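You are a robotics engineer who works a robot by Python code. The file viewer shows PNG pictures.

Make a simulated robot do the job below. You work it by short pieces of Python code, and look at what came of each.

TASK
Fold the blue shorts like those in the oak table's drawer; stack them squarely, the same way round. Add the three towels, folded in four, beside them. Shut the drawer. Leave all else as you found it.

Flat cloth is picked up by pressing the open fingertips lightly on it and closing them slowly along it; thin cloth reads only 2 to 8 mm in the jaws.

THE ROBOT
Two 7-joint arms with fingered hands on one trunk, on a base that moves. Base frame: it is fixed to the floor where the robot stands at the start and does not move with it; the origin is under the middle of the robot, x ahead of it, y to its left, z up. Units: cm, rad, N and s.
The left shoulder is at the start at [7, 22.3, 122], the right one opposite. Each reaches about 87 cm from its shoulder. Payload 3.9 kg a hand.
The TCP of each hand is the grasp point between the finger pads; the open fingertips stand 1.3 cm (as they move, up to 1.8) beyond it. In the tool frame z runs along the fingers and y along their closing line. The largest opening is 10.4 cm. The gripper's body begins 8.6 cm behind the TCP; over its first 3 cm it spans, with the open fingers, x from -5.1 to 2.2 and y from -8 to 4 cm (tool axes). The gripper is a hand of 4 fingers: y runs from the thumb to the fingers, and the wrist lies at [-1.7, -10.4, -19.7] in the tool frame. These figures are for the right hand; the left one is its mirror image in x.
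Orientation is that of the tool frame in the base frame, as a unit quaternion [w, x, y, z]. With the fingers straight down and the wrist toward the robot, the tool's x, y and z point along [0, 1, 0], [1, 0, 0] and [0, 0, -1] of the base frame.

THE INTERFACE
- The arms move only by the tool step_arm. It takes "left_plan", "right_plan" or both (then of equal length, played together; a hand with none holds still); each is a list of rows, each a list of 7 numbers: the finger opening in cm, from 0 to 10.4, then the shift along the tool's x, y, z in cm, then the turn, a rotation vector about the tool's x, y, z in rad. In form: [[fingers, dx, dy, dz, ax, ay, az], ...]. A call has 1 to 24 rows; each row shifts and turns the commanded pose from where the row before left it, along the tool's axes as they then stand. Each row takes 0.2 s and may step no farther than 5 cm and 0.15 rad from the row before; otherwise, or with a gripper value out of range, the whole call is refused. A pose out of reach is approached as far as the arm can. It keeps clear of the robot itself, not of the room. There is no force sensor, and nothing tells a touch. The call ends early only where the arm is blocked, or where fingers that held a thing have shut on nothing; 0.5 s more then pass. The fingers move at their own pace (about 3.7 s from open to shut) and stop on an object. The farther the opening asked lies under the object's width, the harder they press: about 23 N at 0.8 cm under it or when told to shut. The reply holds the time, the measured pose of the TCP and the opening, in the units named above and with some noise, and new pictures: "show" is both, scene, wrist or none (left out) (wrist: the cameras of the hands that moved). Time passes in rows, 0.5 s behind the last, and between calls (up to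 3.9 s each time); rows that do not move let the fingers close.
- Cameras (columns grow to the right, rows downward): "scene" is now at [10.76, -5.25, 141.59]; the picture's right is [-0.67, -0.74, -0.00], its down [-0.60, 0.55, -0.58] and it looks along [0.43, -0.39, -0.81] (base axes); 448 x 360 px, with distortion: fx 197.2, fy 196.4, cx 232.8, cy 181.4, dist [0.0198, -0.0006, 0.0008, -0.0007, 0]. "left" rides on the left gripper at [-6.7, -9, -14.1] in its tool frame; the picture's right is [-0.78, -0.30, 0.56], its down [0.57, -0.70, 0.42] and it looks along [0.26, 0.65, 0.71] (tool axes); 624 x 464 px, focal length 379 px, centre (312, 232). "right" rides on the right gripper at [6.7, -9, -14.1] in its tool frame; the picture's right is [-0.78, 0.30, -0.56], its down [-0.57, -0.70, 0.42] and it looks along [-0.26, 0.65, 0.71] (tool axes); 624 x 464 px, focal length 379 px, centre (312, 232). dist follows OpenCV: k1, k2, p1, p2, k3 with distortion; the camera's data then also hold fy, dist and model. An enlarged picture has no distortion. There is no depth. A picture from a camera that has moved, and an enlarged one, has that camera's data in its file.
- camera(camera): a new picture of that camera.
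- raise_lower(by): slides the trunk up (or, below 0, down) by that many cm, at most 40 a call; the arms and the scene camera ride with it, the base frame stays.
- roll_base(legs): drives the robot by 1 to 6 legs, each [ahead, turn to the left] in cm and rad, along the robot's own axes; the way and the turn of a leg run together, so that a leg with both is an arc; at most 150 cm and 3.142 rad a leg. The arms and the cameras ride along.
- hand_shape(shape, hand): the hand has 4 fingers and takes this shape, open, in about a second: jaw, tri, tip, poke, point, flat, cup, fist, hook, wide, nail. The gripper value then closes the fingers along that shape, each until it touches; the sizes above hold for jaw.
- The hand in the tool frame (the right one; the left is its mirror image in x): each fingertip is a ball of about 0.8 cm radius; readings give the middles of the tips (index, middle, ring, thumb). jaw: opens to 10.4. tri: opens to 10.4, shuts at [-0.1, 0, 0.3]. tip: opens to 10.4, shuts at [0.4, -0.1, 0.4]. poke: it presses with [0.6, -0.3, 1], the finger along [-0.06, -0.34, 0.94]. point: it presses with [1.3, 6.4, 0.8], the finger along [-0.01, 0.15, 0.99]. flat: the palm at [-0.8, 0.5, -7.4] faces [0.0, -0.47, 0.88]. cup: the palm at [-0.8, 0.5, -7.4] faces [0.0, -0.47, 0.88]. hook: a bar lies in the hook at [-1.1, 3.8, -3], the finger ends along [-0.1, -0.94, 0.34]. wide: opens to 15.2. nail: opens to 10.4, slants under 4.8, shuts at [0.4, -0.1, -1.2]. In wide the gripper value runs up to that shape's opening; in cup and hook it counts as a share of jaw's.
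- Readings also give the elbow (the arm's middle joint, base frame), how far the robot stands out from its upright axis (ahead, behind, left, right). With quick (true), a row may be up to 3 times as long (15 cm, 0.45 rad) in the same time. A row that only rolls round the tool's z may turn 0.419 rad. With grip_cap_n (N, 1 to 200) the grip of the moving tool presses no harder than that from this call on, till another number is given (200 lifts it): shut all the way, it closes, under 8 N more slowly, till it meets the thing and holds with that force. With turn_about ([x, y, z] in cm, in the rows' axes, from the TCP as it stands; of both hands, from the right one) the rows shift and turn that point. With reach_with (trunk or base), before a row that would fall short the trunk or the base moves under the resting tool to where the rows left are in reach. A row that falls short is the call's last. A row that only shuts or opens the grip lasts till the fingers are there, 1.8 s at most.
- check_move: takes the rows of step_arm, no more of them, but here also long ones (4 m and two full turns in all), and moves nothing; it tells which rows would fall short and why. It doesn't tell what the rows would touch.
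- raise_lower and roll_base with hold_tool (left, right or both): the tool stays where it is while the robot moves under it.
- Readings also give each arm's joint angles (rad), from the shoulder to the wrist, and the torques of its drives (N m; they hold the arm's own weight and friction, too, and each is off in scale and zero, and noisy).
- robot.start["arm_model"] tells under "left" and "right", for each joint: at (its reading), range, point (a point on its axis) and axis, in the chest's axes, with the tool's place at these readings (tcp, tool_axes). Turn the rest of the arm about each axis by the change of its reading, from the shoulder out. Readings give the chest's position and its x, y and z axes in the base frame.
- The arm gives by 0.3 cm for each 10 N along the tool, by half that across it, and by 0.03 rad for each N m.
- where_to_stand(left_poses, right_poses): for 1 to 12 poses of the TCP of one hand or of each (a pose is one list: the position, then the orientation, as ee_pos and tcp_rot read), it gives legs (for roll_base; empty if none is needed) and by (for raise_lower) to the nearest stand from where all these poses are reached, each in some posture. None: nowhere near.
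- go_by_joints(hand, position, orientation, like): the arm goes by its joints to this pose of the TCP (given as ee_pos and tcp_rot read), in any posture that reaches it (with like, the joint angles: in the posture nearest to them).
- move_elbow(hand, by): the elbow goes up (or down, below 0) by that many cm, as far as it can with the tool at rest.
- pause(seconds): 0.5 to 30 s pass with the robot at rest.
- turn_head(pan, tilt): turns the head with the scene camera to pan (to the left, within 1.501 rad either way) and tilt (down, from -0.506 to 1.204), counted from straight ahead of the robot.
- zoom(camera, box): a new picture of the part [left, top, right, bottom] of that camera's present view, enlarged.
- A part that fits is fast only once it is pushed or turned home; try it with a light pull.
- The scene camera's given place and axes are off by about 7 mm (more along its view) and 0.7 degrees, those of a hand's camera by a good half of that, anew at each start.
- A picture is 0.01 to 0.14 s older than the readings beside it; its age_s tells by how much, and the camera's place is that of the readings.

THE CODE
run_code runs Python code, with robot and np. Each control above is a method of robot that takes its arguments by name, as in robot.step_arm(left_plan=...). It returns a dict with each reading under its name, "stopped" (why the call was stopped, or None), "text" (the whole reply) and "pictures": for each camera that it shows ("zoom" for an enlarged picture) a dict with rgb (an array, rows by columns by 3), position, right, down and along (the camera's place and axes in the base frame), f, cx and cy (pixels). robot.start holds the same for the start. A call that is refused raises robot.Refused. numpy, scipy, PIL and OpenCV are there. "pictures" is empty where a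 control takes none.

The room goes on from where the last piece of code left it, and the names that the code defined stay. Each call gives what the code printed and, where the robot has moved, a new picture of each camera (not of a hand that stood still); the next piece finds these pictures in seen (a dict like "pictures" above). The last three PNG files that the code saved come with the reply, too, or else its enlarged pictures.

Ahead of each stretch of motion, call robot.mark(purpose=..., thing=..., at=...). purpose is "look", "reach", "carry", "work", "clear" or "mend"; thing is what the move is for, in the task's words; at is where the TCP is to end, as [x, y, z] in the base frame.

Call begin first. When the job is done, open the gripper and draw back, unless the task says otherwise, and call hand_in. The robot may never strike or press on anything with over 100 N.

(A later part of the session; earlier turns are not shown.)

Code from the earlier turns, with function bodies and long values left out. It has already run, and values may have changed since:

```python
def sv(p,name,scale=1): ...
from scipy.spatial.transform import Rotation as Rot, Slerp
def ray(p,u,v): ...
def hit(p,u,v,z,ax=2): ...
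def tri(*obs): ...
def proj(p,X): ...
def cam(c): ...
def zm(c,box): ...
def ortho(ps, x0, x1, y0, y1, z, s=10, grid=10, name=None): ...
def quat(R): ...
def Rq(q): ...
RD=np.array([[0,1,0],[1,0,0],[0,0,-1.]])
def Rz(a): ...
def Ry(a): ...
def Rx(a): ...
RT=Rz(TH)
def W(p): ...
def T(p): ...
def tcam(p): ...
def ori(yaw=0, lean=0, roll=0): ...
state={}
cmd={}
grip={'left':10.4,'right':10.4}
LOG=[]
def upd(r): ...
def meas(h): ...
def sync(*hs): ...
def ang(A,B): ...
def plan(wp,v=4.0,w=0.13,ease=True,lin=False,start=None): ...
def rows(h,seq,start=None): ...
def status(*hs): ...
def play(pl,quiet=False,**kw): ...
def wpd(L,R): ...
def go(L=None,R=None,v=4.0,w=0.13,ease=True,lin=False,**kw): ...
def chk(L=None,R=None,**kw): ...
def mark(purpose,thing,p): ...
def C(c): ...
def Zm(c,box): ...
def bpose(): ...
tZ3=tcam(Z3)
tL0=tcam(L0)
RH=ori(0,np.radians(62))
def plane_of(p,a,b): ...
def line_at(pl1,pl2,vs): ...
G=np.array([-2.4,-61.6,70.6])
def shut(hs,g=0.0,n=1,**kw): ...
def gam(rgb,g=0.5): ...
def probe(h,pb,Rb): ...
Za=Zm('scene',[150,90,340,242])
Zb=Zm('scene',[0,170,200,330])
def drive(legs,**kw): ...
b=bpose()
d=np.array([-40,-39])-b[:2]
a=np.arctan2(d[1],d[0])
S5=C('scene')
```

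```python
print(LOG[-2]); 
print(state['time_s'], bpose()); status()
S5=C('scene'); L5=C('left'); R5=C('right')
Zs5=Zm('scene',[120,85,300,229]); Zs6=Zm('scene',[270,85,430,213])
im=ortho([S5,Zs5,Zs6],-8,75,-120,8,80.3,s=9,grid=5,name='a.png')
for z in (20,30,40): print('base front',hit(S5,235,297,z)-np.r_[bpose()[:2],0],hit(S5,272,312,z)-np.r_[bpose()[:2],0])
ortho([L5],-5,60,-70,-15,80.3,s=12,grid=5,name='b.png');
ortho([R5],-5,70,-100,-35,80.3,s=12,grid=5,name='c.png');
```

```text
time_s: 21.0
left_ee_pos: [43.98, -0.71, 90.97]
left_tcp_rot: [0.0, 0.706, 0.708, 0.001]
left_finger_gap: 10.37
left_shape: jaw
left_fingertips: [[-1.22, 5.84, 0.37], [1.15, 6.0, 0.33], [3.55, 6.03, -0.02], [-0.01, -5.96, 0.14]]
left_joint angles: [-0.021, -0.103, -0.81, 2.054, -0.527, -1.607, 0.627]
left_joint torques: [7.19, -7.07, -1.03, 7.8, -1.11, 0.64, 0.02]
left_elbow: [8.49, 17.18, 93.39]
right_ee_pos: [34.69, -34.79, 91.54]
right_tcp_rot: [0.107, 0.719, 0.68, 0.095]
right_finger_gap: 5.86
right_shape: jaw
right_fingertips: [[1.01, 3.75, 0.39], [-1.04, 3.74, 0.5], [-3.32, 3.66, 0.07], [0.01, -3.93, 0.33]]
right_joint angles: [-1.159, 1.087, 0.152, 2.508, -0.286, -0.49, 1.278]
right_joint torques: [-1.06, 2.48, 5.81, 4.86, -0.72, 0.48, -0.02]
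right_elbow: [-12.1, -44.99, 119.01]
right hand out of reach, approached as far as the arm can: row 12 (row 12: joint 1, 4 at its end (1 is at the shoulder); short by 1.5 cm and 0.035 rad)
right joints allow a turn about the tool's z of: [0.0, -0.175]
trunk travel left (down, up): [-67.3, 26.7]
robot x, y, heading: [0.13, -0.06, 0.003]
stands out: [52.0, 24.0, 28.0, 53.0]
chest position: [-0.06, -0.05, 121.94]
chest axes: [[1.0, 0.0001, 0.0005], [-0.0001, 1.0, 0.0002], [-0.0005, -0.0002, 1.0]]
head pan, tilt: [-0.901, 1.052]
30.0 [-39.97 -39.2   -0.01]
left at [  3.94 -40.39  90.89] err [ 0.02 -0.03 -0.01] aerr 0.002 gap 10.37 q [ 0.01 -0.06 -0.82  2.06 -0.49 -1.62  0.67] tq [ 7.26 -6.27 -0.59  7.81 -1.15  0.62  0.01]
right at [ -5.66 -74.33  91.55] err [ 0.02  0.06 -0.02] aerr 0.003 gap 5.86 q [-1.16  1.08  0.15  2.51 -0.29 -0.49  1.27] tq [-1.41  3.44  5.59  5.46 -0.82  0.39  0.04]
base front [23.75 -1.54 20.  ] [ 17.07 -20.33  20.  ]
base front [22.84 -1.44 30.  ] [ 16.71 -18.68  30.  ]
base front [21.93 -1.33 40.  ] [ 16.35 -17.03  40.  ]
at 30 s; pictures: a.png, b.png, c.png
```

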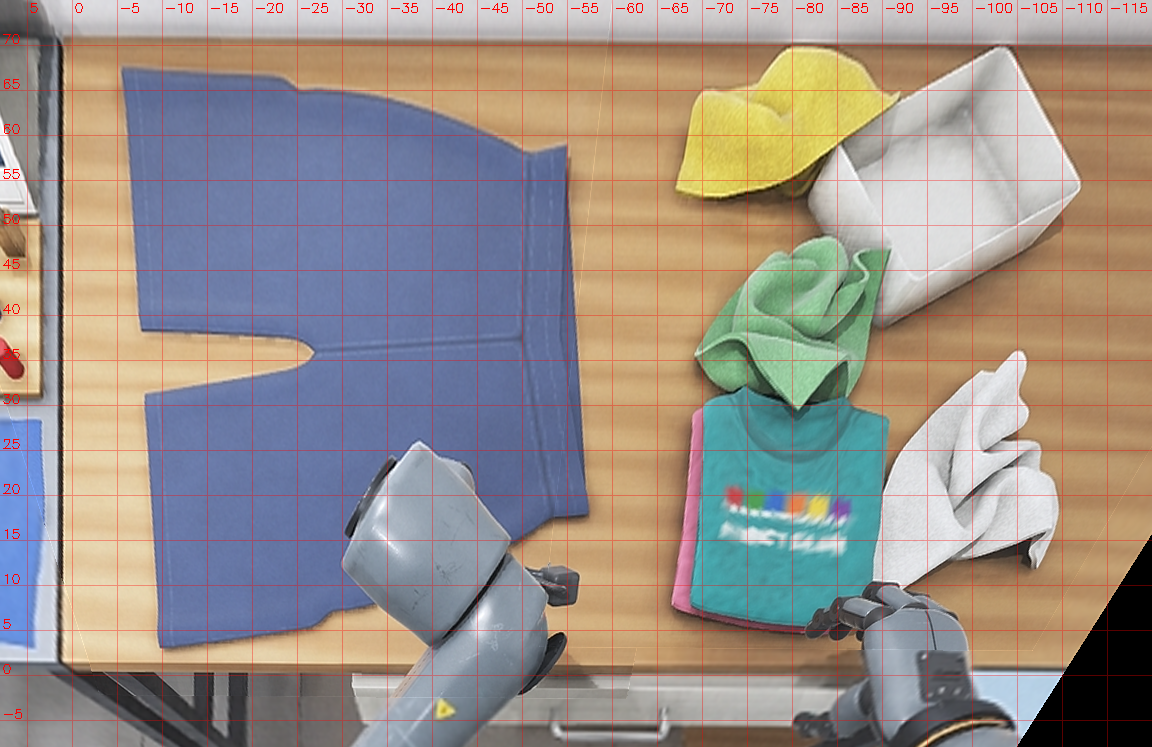

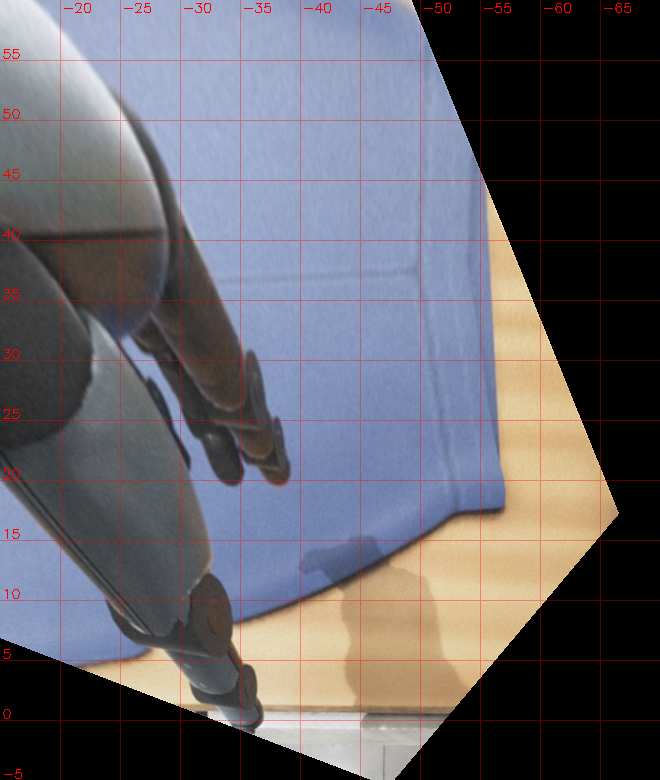

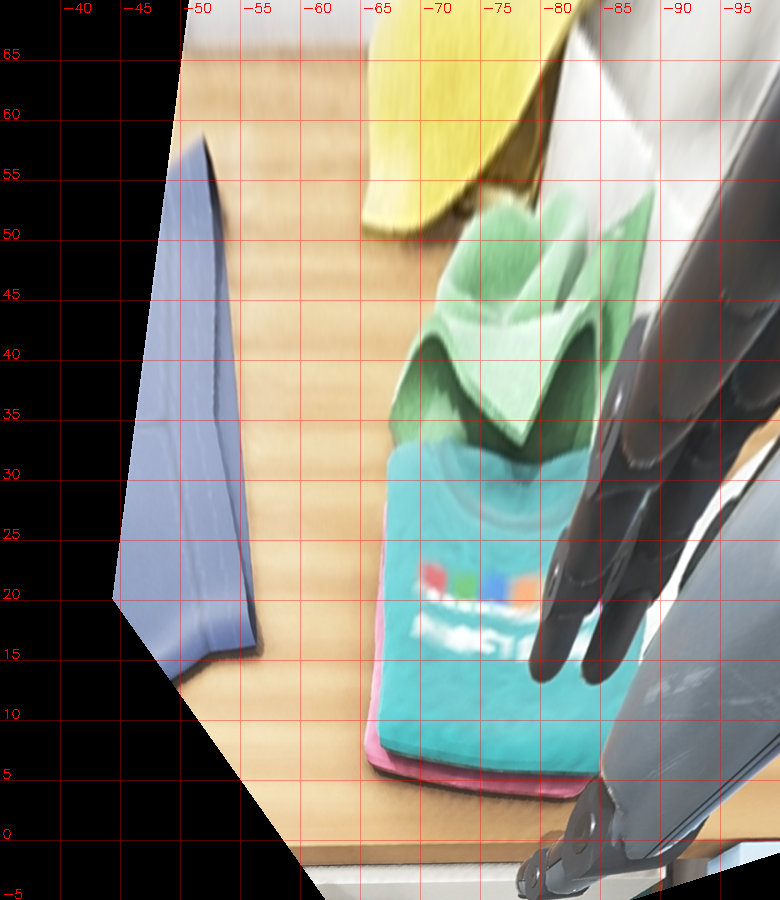

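```python
def play(pl,quiet=False,check=True,**kw):
    hs=list(pl); N=len(pl[hs[0]]); nc=int(np.ceil(N/24)); sz=int(np.ceil(N/nc))
    if check:
        idx=np.unique(np.linspace(0,N-1,min(N,24)).round().astype(int))
        t=robot.check_move(**{h+'_plan':rows(h,[pl[h][i] for i in idx]) for h in hs})['text']
        if 'fall short' in t: print(N,'rows;',t); raise RuntimeError('not in reach; nothing moved')
    for i in range(0,N,sz):
        a={h+'_plan':rows(h,pl[h][i:i+sz]) for h in hs}
        r=upd(robot.step_arm(**a,**kw)); LOG.append(r['text'])
        for h in hs:
            q=pl[h][min(i+sz,N)-1]; cmd[h]=(q[0],q[1]); grip[h]=q[2]
        if r['stopped'] or 'out of reach' in r['text']:
            print('STOPPED',r['stopped'],[l for l in r['text'].split('\n') if 'reach' in l]); status(*hs); sync(*hs); raise RuntimeError('stopped')
    if not quiet: status(*hs)
    return r
def chk(L=None,R=None,db=(0,0,0),**kw):
    # db: the base (and trunk) is thought shifted by db
    f=lambda X: None if X is None else [(np.array(q[0],float)-db,)+tuple(q[1:]) for q in X]
    pl=plan(wpd(f(L),f(R)),**kw); N=len(list(pl.values())[0]); idx=np.unique(np.linspace(0,N-1,min(N,24)).round().astype(int))
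    r=robot.check_move(**{h+'_plan':rows(h,[pl[h][i] for i in idx]) for h in pl}); print(N,'rows;',[l[:330] for l in r['text'].split('\n') if 'fingertips' not in l])
grip['right']=6; sync()
PL=np.array([5.8,-13,81.9]); PR=np.array([19.7,-54.5,81.9]); RP=ori(0.05,0.06)
chk(L=[(PL+[0,-3,4.5],RP,5),(PL,RP,5),([1,-16,111],ori(0,0),0)],R=[(PR+[-3,-2,6],RP,5),(PR,RP,5),([5,-57.5,100],ori(0,0),0)])
chk(L=[([31,-14,105],ori(0,0),0),([45,-13,84],ori(0,-0.25),0)],R=[([28,-57,97],ori(0,0),0),([36,-57,84],ori(0,-0.25),0)],db=(15,0,0))
mark('reach','blue shorts',PL)
go(L=[(PL+[0,-3,4.5],RP,5),(PL,RP,5)],R=[(PR+[-3,-2,6],RP,5),(PR,RP,5)],v=[4,2])
print(state['left_fingertips'],state['right_fingertips'])
```

```text
29 rows; ["left hand would fall short: row 22, 23, 24 (row 22: the arm would meet the robot's body; short by 5.0 cm and 0.0 rad; another posture of the arm reaches the last pose; with reach_with the robot looks for a place from which the rows are in reach)"]
20 rows; ['right hand would fall short: row 2, 3, 15, 16, 17, 18, 19, 20 (row 2: joint 1, 4 at its end (1 is at the shoulder); short by 3.5 cm and 0.035 rad; another posture of the arm reaches the last pose; with reach_with the robot looks for a place from which the rows are in reach)']
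left at [  5.75 -12.95  81.9 ] err [-0.05  0.05  0.  ] aerr 0.005 gap 4.97 q [-0.32  0.45 -0.27  2.19  0.03 -1.1   0.49] tq [ 4.81  2.48  3.18  8.93 -1.21  0.71  0.05]
right at [ 19.67 -54.5   81.97] err [-0.03  0.    0.07] aerr 0.006 gap 5.05 q [ 0.46  0.74 -0.89  1.77  0.23 -1.05  1.03] tq [13.28  3.61  7.69  5.52 -1.34  0.62  0.1 ]
[[-0.97, 3.24, 0.36], [1.07, 3.34, 0.36], [3.13, 3.28, 0.01], [-0.02, -3.42, 0.35]] [[0.98, 3.28, 0.29], [-1.12, 3.29, 0.39], [-3.21, 3.26, 0.05], [0.0, -3.43, 0.13]]
at 33 s; pictures: scene, right, left
```

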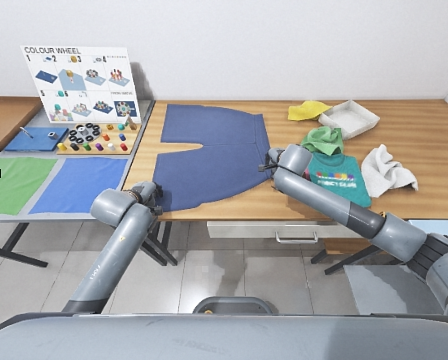

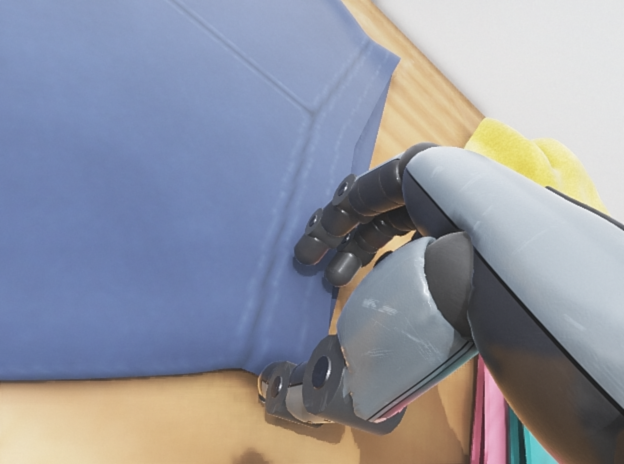

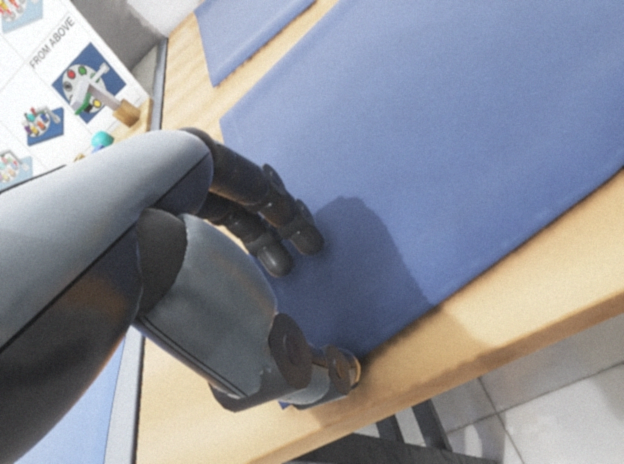

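```python
Zr=Zm('right',[200,200,460,450]); sv(Zr,'a.png',1.5)
Zl=Zm('left',[200,190,460,440]); sv(Zl,'b.png',1.5)
R6=C('right'); L6=C('left')
for h in ('left','right'):
    p,R=meas(h); print(h,[p+R@t for t in state[h+'_fingertips']])
print('waist far corner',tri((R6,400,58),(Zs5,*proj(Zs5,[58.8,-55.1,80.3]))),'seam',tri((R6,315,112),(Zs5,*proj(Zs5,[37.3,-49.9,80.3]))))
print('L inner hem',tri((L6,220,119),(Zs5,*proj(Zs5,[31.2,-8.1,80.3]))),tri((L6,213,86),(Zs5,*proj(Zs5,[38.2,-7.7,80.3]))))
ortho([L6],-3,25,-30,-2,80.2,s=25,grid=2,name='c.png');
```

```text
left [array([  9.06, -13.74,  81.72]), array([  9.05, -11.7 ,  81.73]), array([ 8.86, -9.65, 82.08]), array([  2.37, -13.15,  81.36])]
right [array([ 22.9 , -53.35,  81.86]), array([ 23.02, -55.45,  81.77]), array([ 23.08, -57.54,  82.12]), array([ 16.25, -54.67,  81.65])]
waist far corner (array([ 58.56, -54.57,  80.42]), [0.5, 0.5]) seam (array([ 38.97, -49.9 ,  78.6 ]), [0.29, 0.29])
L inner hem (array([30.96, -7.98, 80.56]), [0.24, 0.24]) (array([37.43, -7.88, 81.04]), [0.19, 0.19])
at 33 s; pictures: a.png, b.png, c.png
```

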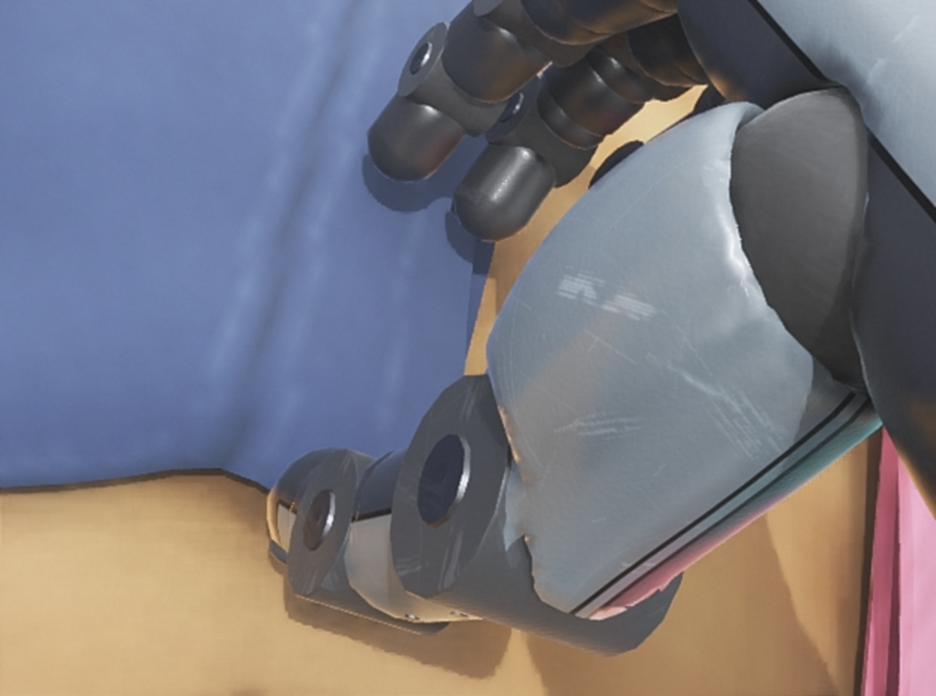

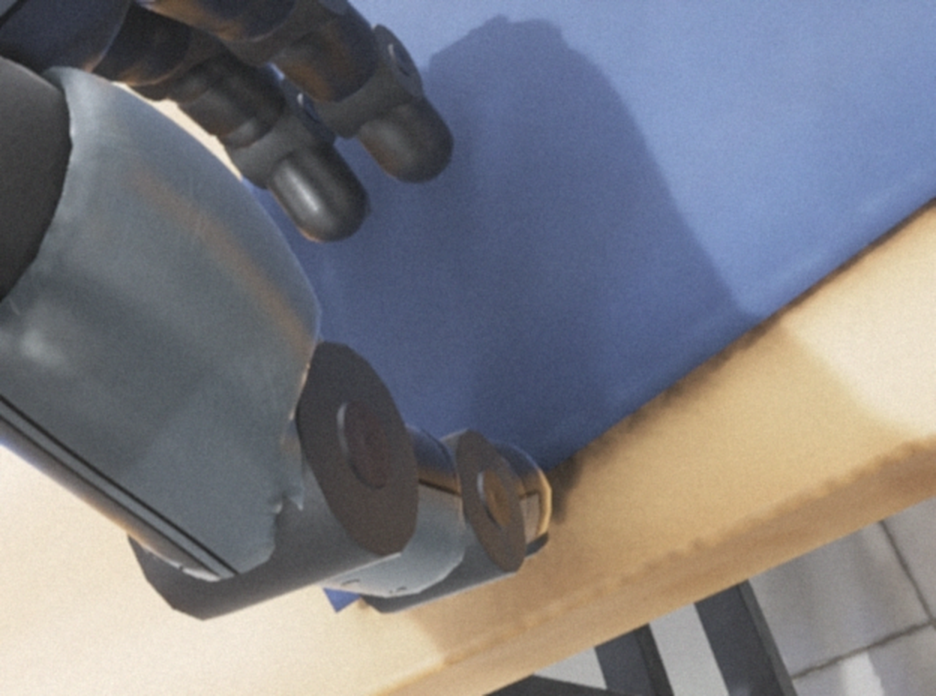

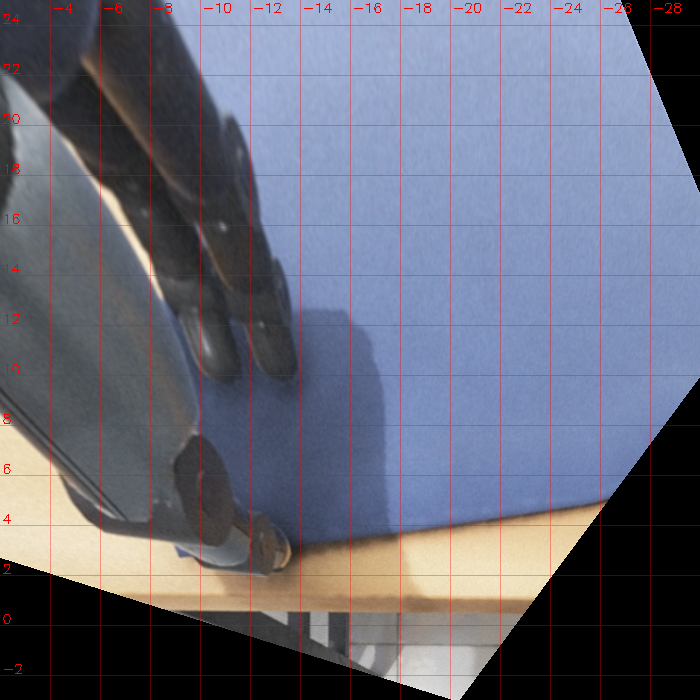

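```python
def tips(*hs):
    for h in hs or ('left','right'):
        p,R=meas(h); print(h,'tips z',np.array([(p+R@t)[2] for t in state[h+'_fingertips']]),'tool',np.array(state[h+'_fingertips']).round(2).tolist())
go(L=[(PL+[-0.4,0,-0.8],RP,5)],R=[(PR+[-0.7,0.3,-0.6],RP,5)],v=0.5); tips()
```

```text
left at [  5.44 -12.99  81.53] err [0.04 0.01 0.43] aerr 0.005 gap 4.91 q [-0.33  0.45 -0.27  2.18  0.02 -1.09  0.49] tq [ 1.81  3.15  1.33  5.05 -0.2  -0.18 -0.11]
right at [ 18.86 -54.16  81.32] err [-0.14  0.04  0.02] aerr 0.004 gap 5.05 q [ 0.44  0.74 -0.9   1.78  0.2  -1.04  1.04] tq [13.37  3.13  7.65  5.28 -1.23  0.5   0.03]
left tips z [81.2  81.36 81.71 81.02] tool [[-1.03, 3.27, 0.52], [1.07, 3.34, 0.36], [3.13, 3.28, 0.01], [0.09, -3.29, 0.32]]
right tips z [81.22 81.13 81.47 80.99] tool [[0.98, 3.28, 0.29], [-1.12, 3.29, 0.39], [-3.21, 3.26, 0.05], [0.0, -3.43, 0.13]]
at 34 s; pictures: scene, right, left
```

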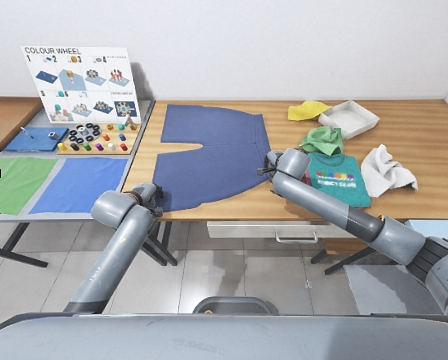

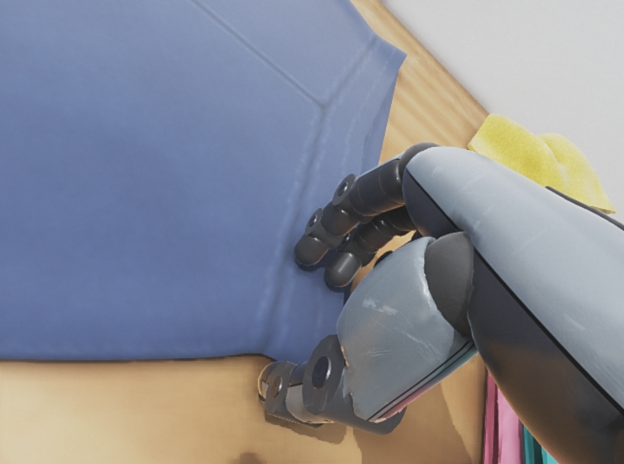

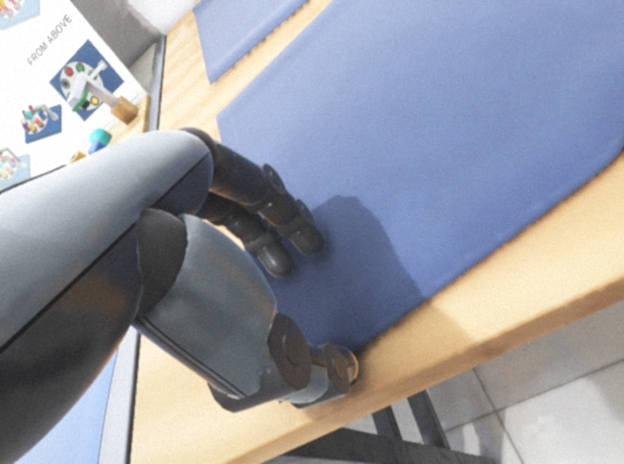

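```python
go(L=[(cmd['left'][0]+[0,0,0.22],RP,5)],R=[(cmd['right'][0]+[0,0,-0.45],RP,5)],v=0.5); tips()
```

```text
left at [  5.38 -13.    81.53] err [-0.02  0.    0.21] aerr 0.005 gap 4.94 q [-0.33  0.45 -0.28  2.19  0.02 -1.09  0.5 ] tq [ 2.68  2.1   2.08  6.95 -0.83  0.31 -0.02]
right at [ 18.93 -54.15  81.16] err [-0.07  0.05  0.31] aerr 0.006 gap 5.05 q [ 0.45  0.75 -0.91  1.77  0.21 -1.04  1.06] tq [11.55  3.33  6.07  3.78 -0.66  0.21 -0.04]
left tips z [81.2  81.36 81.71 81.02] tool [[-1.03, 3.27, 0.52], [1.07, 3.34, 0.36], [3.13, 3.28, 0.01], [0.09, -3.29, 0.32]]
right tips z [81.05 80.96 81.31 80.84] tool [[0.98, 3.28, 0.29], [-1.12, 3.29, 0.39], [-3.21, 3.26, 0.05], [0.0, -3.43, 0.13]]
at 35 s; pictures: scene
```

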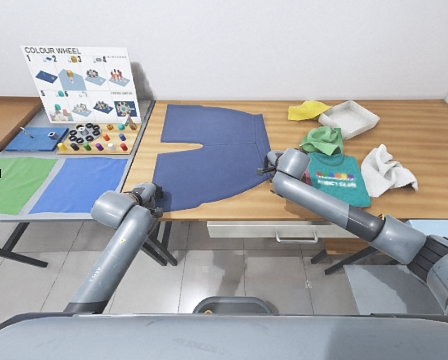

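```python
ZT=80.05
def pinch(hs,g0=None,step=0.5,dz=0.0,**kw):
    if isinstance(hs,str): hs=[hs]
    g0=g0 or max(grip[h] for h in hs); gs=list(np.arange(g0-step,1.25,-step))+[0,0]
    pl={h:[(cmd[h][0]+[0,0,dz*(i+1)/len(gs)],cmd[h][1],min(float(g),grip[h])) for i,g in enumerate(gs)] for h in hs}
    return play(pl,**kw)
mark('work','blue shorts',cmd['left'][0]+[0,0,5])
pinch(['left','right']); tips()
go(L=[(cmd['left'][0]+[0.3,0,5],RP,0)],R=[(cmd['right'][0]+[0.3,0,3.5],RP,0)],v=1.3)
Zr=Zm('right',[150,150,480,440]); sv(Zr,'a.png',1.5)
Zl=Zm('left',[150,150,480,440]); sv(Zl,'b.png',1.5)
Zs=Zm('scene',[120,85,300,229]); sv(Zs,'c.png',2)
```

```text
left at [  5.36 -13.01  81.55] err [-0.04 -0.01  0.23] aerr 0.004 gap 1.0 q [-0.34  0.45 -0.28  2.19  0.01 -1.08  0.5 ] tq [ 2.63  3.53  2.47  6.42 -0.73 -0.24 -0.08]
right at [ 19.   -54.09  81.18] err [0.   0.11 0.33] aerr 0.004 gap 1.11 q [ 0.45  0.74 -0.91  1.77  0.2  -1.03  1.06] tq [10.07  4.77  5.32  3.44 -0.45 -0.19 -0.08]
left tips z [81.38 81.16 81.58 81.63] tool [[-0.77, 1.3, 0.25], [1.08, 1.29, 0.47], [3.01, 0.93, 0.02], [-0.11, -0.18, -0.09]]
right tips z [80.84 80.92 81.16 81.32] tool [[0.78, 1.35, 0.42], [-1.11, 1.33, 0.35], [-3.01, 1.01, 0.09], [0.11, -0.02, -0.14]]
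left at [  5.71 -13.01  86.29] err [ 0.01 -0.01 -0.03] aerr 0.005 gap 0.57 q [-0.29  0.47 -0.24  2.29  0.07 -1.23  0.49] tq [ 5.64  3.42  3.69  8.09 -1.31  0.56  0.  ]
right at [ 19.24 -54.13  84.35] err [-0.06  0.07 -0.  ] aerr 0.004 gap 0.89 q [ 0.47  0.77 -0.88  1.84  0.26 -1.11  1.03] tq [14.01  4.06  8.08  4.76 -1.37  0.3   0.01]
at 40 s; pictures: scene, right, left, a.png, b.png, c.png
```

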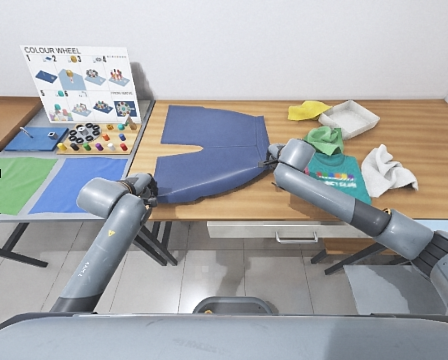

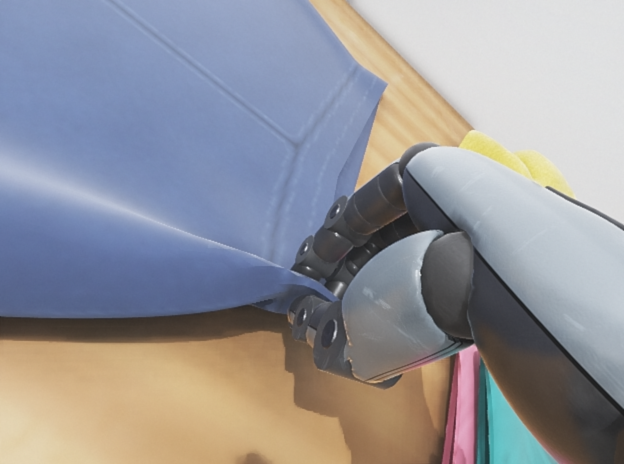

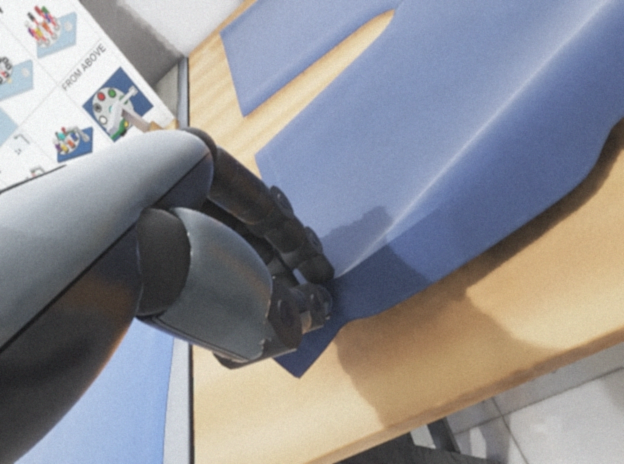

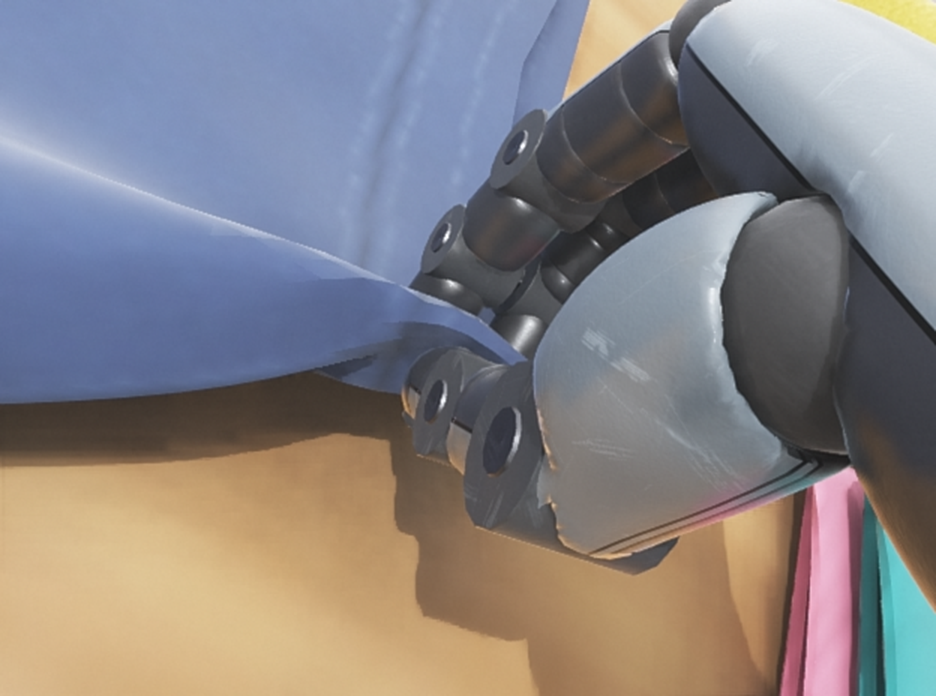

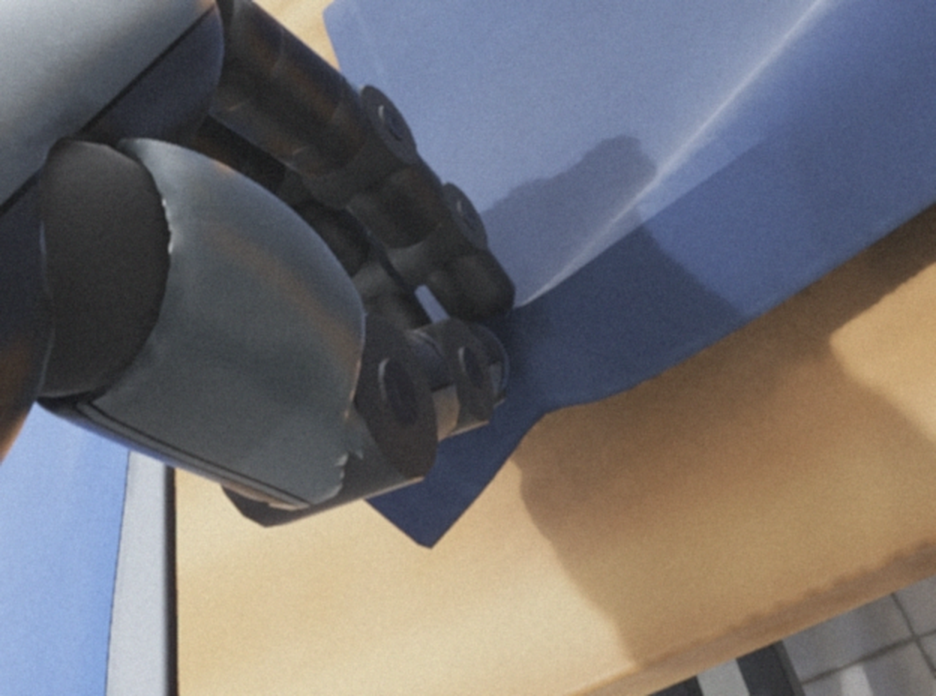

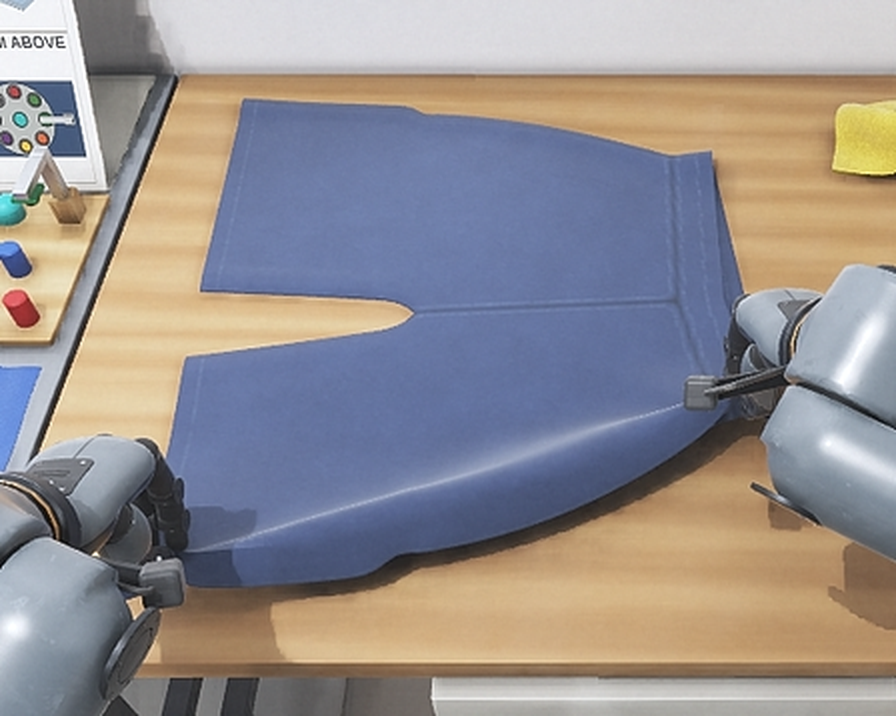

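```python
for pl_,o in [([1,-16,109],ori(0,0)),([1,-16,109],ori(0,-0.2)),([1,-16,109],ori(-0.3,-0.1)),([2,-15,110],ori(-0.3,-0.2)),([3,-16,111],ori(0,-0.1))]:
    print(pl_); chk(L=[(pl_,o,0)],R=[([4.5,-57,99],ori(0,0),0)],v=3)
```

```text
[1, -16, 109]
9 rows; ["left hand would fall short: row 6, 7, 8, 9 (row 6: the arm would meet the robot's body; short by 2.7 cm and 0.017 rad; another posture of the arm reaches the last pose; with reach_with the robot looks for a place from which the rows are in reach)"]
[1, -16, 109]
9 rows; ['left hand would fall short: row 6, 7, 8, 9 (row 6: joint 4, 6 at its end (1 is at the shoulder); short by 1.3 cm and 0.017 rad; another posture of the arm reaches the last pose; with reach_with the robot looks for a place from which the rows are in reach)']
[1, -16, 109]
9 rows; ['left hand would fall short: row 6, 7, 8, 9 (row 6: joint 4, 6 at its end (1 is at the shoulder); short by 1.0 cm and 0.017 rad; another posture of the arm reaches the last pose; with reach_with the robot looks for a place from which the rows are in reach)']
[2, -15, 110]
10 rows; ['left hand would fall short: row 7, 8, 9 (row 7: joint 4, 6 at its end (1 is at the shoulder); short by 0.9 cm and 0.017 rad; another posture of the arm reaches the last pose; with reach_with the robot looks for a place from which the rows are in reach)']
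[3, -16, 111]
10 rows; ['left hand would fall short: row 7, 8, 9, 10 (row 7: joint 4, 6 at its end (1 is at the shoulder); short by 1.6 cm and 0.017 rad; another posture of the arm reaches the last pose; with reach_with the robot looks for a place from which the rows are in reach)']
at 40 s; pictures: scene
```

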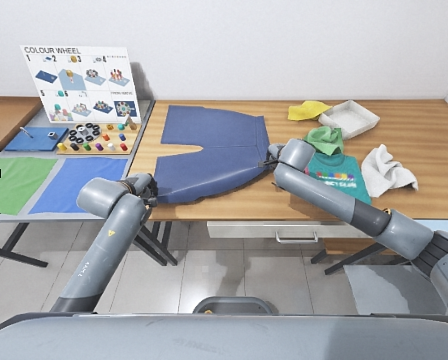

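```python
from scipy.optimize import least_squares
AM=robot.start['arm_model']
def fk(h,q):
    m=AM[h]; R=np.eye(3); t=np.zeros(3); pts=[]
    for i in range(7):
        a=np.array(m['axis'][i]); a=a/np.linalg.norm(a); p=np.array(m['point'][i]); pts.append(R@p+t)
        Ri=Rot.from_rotvec(a*(q[i]-m['at'][i])).as_matrix(); t=t+R@(p-Ri@p); R=R@Ri
    return R@np.array(m['tcp'])+t, R@np.array(m['tool_axes']).T, pts
def chestT(db=(0,0,0)):
    return T(state['chest position'])+np.array(db), RT.T@np.array(state['chest axes']).T
def ik(h,p,R,q0,ez=None,db=(0,0,0)):
    c,Rc=chestT(db); pc=Rc.T@(np.array(p)-c); Rr=Rc.T@R; lo,hi=np.array(AM[h]['range']).T
    def f(q):
        P,Rm,pts=fk(h,q); e=list(P-pc)+list(20*Rot.from_matrix(Rr.T@Rm).as_rotvec())+list(0.05*(q-q0))
        if ez is not None: e.append(0.05*(pts[3][2]+c[2]-ez))
        return e
    s=least_squares(f,np.clip(q0,lo+1e-3,hi-1e-3),bounds=(lo,hi)); P,Rm,pts=fk(h,s.x)
    return s.x,float(np.linalg.norm(s.fun[:6])),c+Rc@pts[3]
q=np.array(state['left_joint angles']); P,Rm,pts=fk('left',q); c,Rc=chestT(); print(c+Rc@P,meas('left')[0],c+Rc@pts[3],T(state['left_elbow']))
for ez in (100,108,116,124):
    for p_,o in [(cmd['left'][0],cmd['left'][1]),([1,-16,109],ori(0,0)),([1,-16,109],ori(0,0.3)),([1,-16,109],ori(-0.4,0.3))]:
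        x,e,el=ik('left',p_,o,q,ez); print(ez,np.array(p_),x,round(e,2),el)
```

```text
[  5.71 -13.06  86.31] [  5.71 -13.01  86.29] [-38.77  -4.76  96.33] [-38.79  -4.75  96.28]
100 [  5.7  -13.    86.32] [-0.28  0.72 -0.31  2.31  0.13 -1.17  0.71] 0.0 [-37.79   1.23  99.97]
100 [  1 -16 109] [ 0.31 -0.4  -0.06  2.51 -0.59 -2.01 -0.31] 2.93 [-22.72 -29.25  97.46]
100 [  1 -16 109] [ 0.4  -0.4   0.01  2.51 -0.54 -2.01 -0.33] 4.46 [-20.79 -29.38  98.32]
100 [  1 -16 109] [ 0.41 -0.4   0.24  2.51 -0.09 -2.01 -0.59] 5.71 [-20.52 -28.78  98.15]
108 [  5.7  -13.    86.32] [-0.19  1.11 -0.48  2.32  0.17 -1.04  1.08] 0.0 [-34.26   8.29 107.93]
108 [  1 -16 109] [ 0.31 -0.4  -0.06  2.51 -0.59 -2.01 -0.31] 2.93 [-22.71 -29.26  97.46]
108 [  1 -16 109] [ 0.4  -0.4   0.01  2.51 -0.54 -2.01 -0.33] 4.46 [-20.76 -29.38  98.34]
108 [  1 -16 109] [ 0.41 -0.4   0.24  2.51 -0.09 -2.01 -0.59] 5.71 [-20.51 -28.78  98.15]
116 [  5.7  -13.    86.32] [ 0.04  1.43 -0.76  2.33  0.16 -0.93  1.42] 0.0 [-29.86  11.17 115.88]
116 [  1 -16 109] [ 0.31 -0.4  -0.06  2.51 -0.59 -2.01 -0.31] 2.93 [-22.71 -29.26  97.46]
116 [  1 -16 109] [ 0.4  -0.4   0.01  2.51 -0.54 -2.01 -0.33] 4.46 [-20.75 -29.38  98.34]
116 [  1 -16 109] [ 0.41 -0.4   0.24  2.51 -0.09 -2.01 -0.59] 5.71 [-20.51 -28.78  98.15]
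124 [  5.7  -13.    86.32] [ 0.71  1.63 -1.52  2.34  0.05 -0.83  1.77] 0.0 [-24.75  11.   123.57]
124 [  1 -16 109] [ 0.31 -0.4  -0.06  2.51 -0.59 -2.01 -0.31] 2.93 [-22.7  -29.26  97.46]
124 [  1 -16 109] [ 0.4  -0.4   0.01  2.51 -0.54 -2.01 -0.33] 4.46 [-20.74 -29.38  98.34]
124 [  1 -16 109] [ 0.41 -0.4   0.24  2.51 -0.09 -2.01 -0.59] 5.71 [-20.5  -28.78  98.16]
at 40 s; pictures: none, as the robot has not moved
```

```python
for ez in (110,118):
    x,e,el=ik('left',cmd['left'][0],cmd['left'][1],q,ez)
    for p_,o,db in [([3,-15,98],ori(0,0.1),0),([1,-16,109],ori(0,0),0),([1,-16,109],ori(0,0.2),0),([1,-16,109],ori(-0.3,0.2),0),([31,-14,105],ori(0,0),15),([45,-13,84],ori(0,-0.25),15),([45,-13,84],ori(0,0),15)]:
        x,e,el=ik('left',p_,o,x,ez+(p_[2]-86)*0.6,db=(db,0,0)); print(ez,np.array(p_),x,round(e,2),el)
qr=np.array(state['right_joint angles']); x=qr
for p_,o,db in [([5,-57,99],ori(0,0),0),([25,-57,97],ori(0,0),15),([36,-57,84],ori(0,-0.25),15)]:
    x,e,el=ik('right',p_,o,x,None,db=(db,0,0)); print(np.array(p_),x,round(e,2),el)
```

```text
110 [  3 -15  98] [-0.08 -0.4  -0.06  2.51 -0.3  -1.66 -0.3 ] 0.13 [-31.94 -28.5   95.31]
110 [  1 -16 109] [ 0.31 -0.4  -0.06  2.51 -0.59 -2.01 -0.31] 2.93 [-22.7  -29.26  97.46]
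110 [  1 -16 109] [ 0.37 -0.4  -0.02  2.51 -0.56 -2.01 -0.32] 3.16 [-21.4  -29.34  98.03]
110 [  1 -16 109] [ 0.38 -0.4   0.11  2.51 -0.29 -2.01 -0.52] 4.71 [-21.17 -29.01  97.97]
110 [ 31 -14 105] [ 0.72 -0.4   0.46  2.01 -0.46 -1.82 -0.39] 0.06 [  0.63 -29.71 102.58]
110 [ 45 -13  84] [ 1.07 -0.18  1.04  0.85 -0.65 -1.19 -0.31] 0.0 [  8.15 -24.72 108.66]
110 [ 45 -13  84] [ 1.11 -0.38  1.31  1.16 -0.65 -0.97 -0.59] 0.0 [  6.   -29.9  108.75]
118 [  3 -15  98] [-1.15  1.96  0.63  2.51  0.39 -0.77  1.64] 1.56 [-29.57  10.02 131.23]
118 [  1 -16 109] [-1.15  1.9   1.3   2.51  1.4  -1.12  1.11] 3.39 [-30.86   9.85 132.42]
118 [  1 -16 109] [-1.15  1.88  1.24  2.51  1.25 -1.02  1.13] 6.2 [-31.4   10.05 132.03]
118 [  1 -16 109] [-1.15  1.72  1.21  2.51  1.48 -0.77  0.61] 4.84 [-35.63  10.76 130.18]
118 [ 31 -14 105] [-1.15  2.22  1.03  2.14  1.16 -0.79  1.21] 0.0 [ -7.62   6.49 134.42]
118 [ 45 -13  84] [-1.15  2.57  0.55  1.8   0.95 -0.23  1.55] 14.18 [ -0.52   0.98 134.9 ]
118 [ 45 -13  84] [-1.15  2.57  0.48  1.77  0.33 -0.22  2.13] 13.18 [ -0.61   1.13 134.79]
[  5 -57  99] [ 0.15  0.7  -0.44  2.51  0.3  -1.72  0.84] 0.0 [-26.43 -79.27  99.83]
[ 25 -57  97] [ 0.23  0.68 -0.46  2.33  0.31 -1.63  0.81] 0.0 [ -8.95 -78.43 100.01]
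[ 36 -57  84] [ 0.52  0.5  -0.57  1.58  0.47 -1.42  0.65] 0.0 [ -0.93 -72.81 100.95]
at 40 s; pictures: none, as the robot has not moved
```

```python
def trunk(by,**kw):
    r=upd(robot.raise_lower(by=by,**kw)); LOG.append(r['text']); sync(); print('trunk',state['chest position'],r['stopped']); return r
mark('work','blue shorts',[1,-16.5,109])
trunk(18); status()
go(L=[([1.5,-16.5,108.5],ori(0.03,0),0)],R=[([7.5,-58,100],ori(0.03,0),0)],v=2.2)
S6=C('scene'); Zs=Zm('scene',[130,80,310,224]); sv(Zs,'a.png',2)
ortho([S6,Zs],-8,75,-100,8,80.5,s=9,grid=5,name='b.png');
```

```text
trunk [10.81, -20.44, 139.96] None
left at [  5.69 -13.   104.21] err [0. 0. 0.] aerr 0.000 gap 0.57 q [-0.29  0.48 -0.24  2.3   0.08 -1.23  0.5 ] tq [ 5.68  3.8   3.99  8.67 -1.27  0.5  -0.02]
right at [ 19.27 -54.14 102.25] err [0. 0. 0.] aerr 0.000 gap 0.89 q [ 0.48  0.78 -0.89  1.84  0.26 -1.1   1.04] tq [14.79  5.02  8.97  5.35 -1.44  0.33 -0.01]
left at [  1.47 -16.47 108.6 ] err [-0.03  0.03  0.1 ] aerr 0.003 gap 0.57 q [-0.3   0.48 -0.31  2.49  0.05 -1.45  0.53] tq [ 4.5   2.42  3.19  8.2  -1.19  0.56 -0.03]
right at [  7.45 -58.02 100.04] err [-0.05 -0.02  0.04] aerr 0.011 gap 0.89 q [ 0.15  0.99 -0.84  2.17  0.14 -1.1   1.14] tq [ 9.65  5.42  7.54  5.84 -1.36  0.31 -0.02]
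at 46 s; pictures: scene, right, left, a.png, b.png
```

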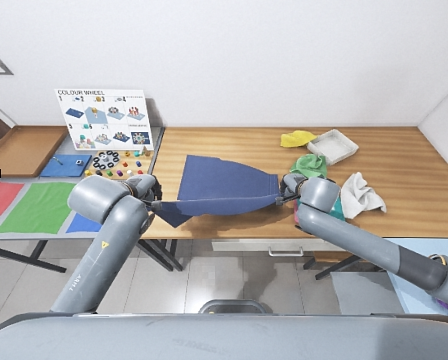

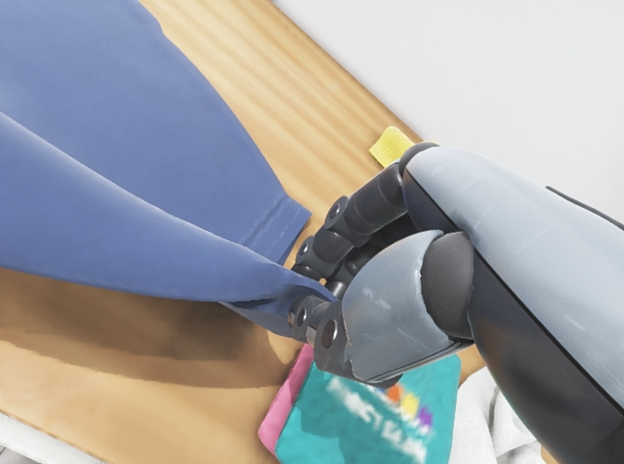

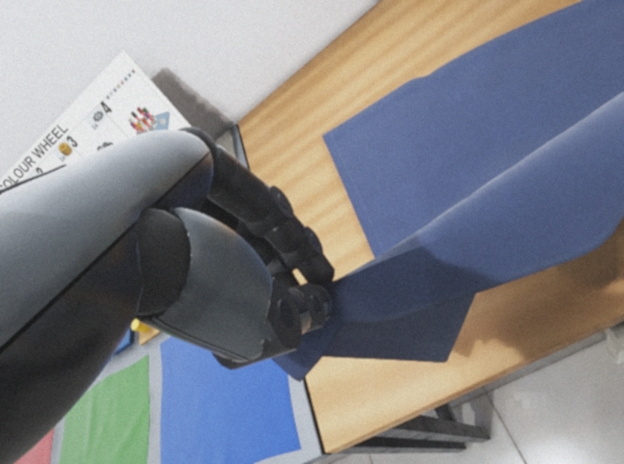

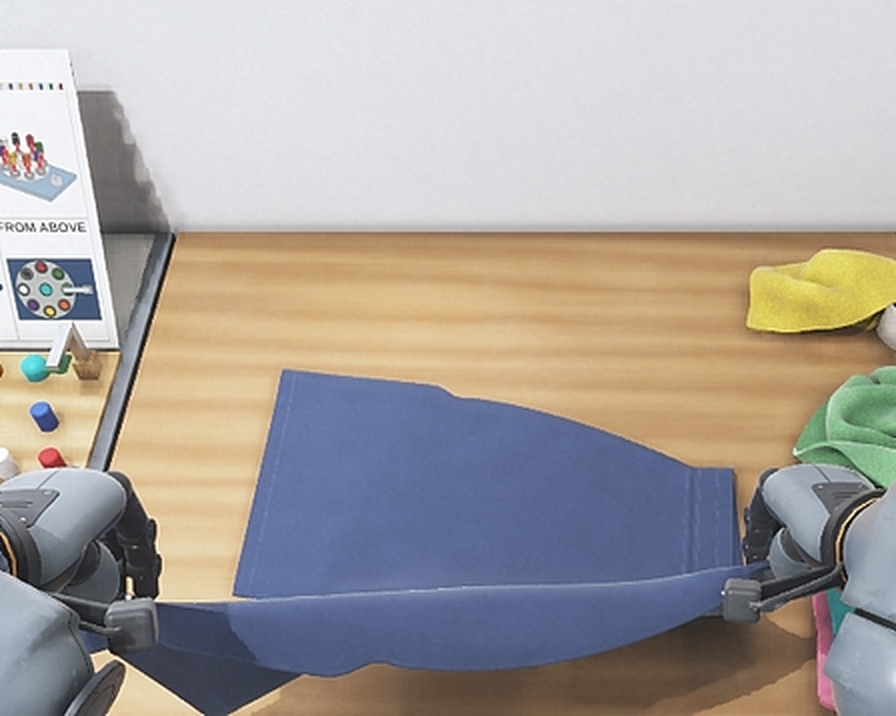

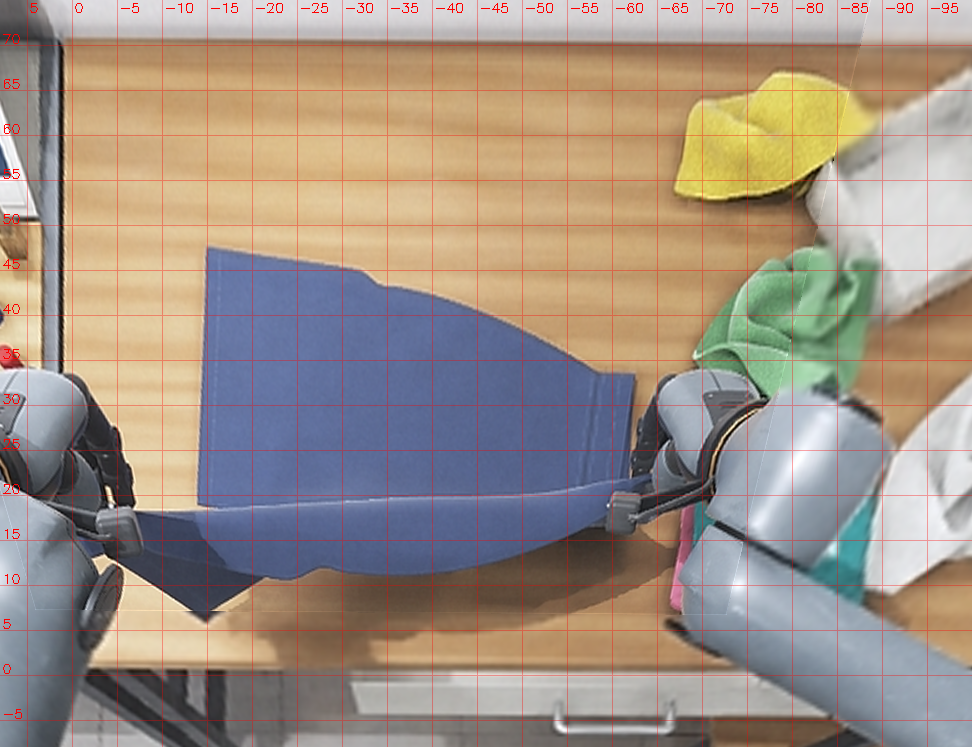

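```python
mark('work','blue shorts',[42,-18.3,83.5])
drive([[14,0]])
go(L=[([26,-17.3,106.5],ori(0,-0.05),0),([34.5,-18,102],ori(-0.03,-0.1),0)],R=[([22.5,-58.5,99.5],ori(0,-0.05),0),([23.5,-59,98.5],ori(-0.03,-0.1),0)],v=3)
trunk(-12)
S7=C('scene'); Zs=Zm('scene',[110,90,330,266]); sv(Zs,'a.png',2)
ortho([S7,Zs],-2,60,-80,0,80.5,s=12,grid=5,name='b.png');
```

```text
base [-25.97 -39.82  -0.  ] stopped None []
left at [ 34.53 -18.03 101.96] err [ 0.03 -0.03 -0.04] aerr 0.005 gap 0.54 q [ 0.3   0.4  -0.34  1.7   0.27 -1.33  0.44] tq [13.86  3.7   4.56  8.06 -1.31  0.69 -0.04]
right at [ 23.46 -58.96  98.49] err [-0.04  0.04 -0.01] aerr 0.004 gap 0.84 q [ 0.25  0.94 -0.84  2.06  0.3  -1.17  1.1 ] tq [10.58  6.    7.67  5.52 -1.39  0.31  0.04]
trunk [24.22, -24.09, 128.01] None
at 53 s; pictures: scene, right, left, a.png, b.png
```

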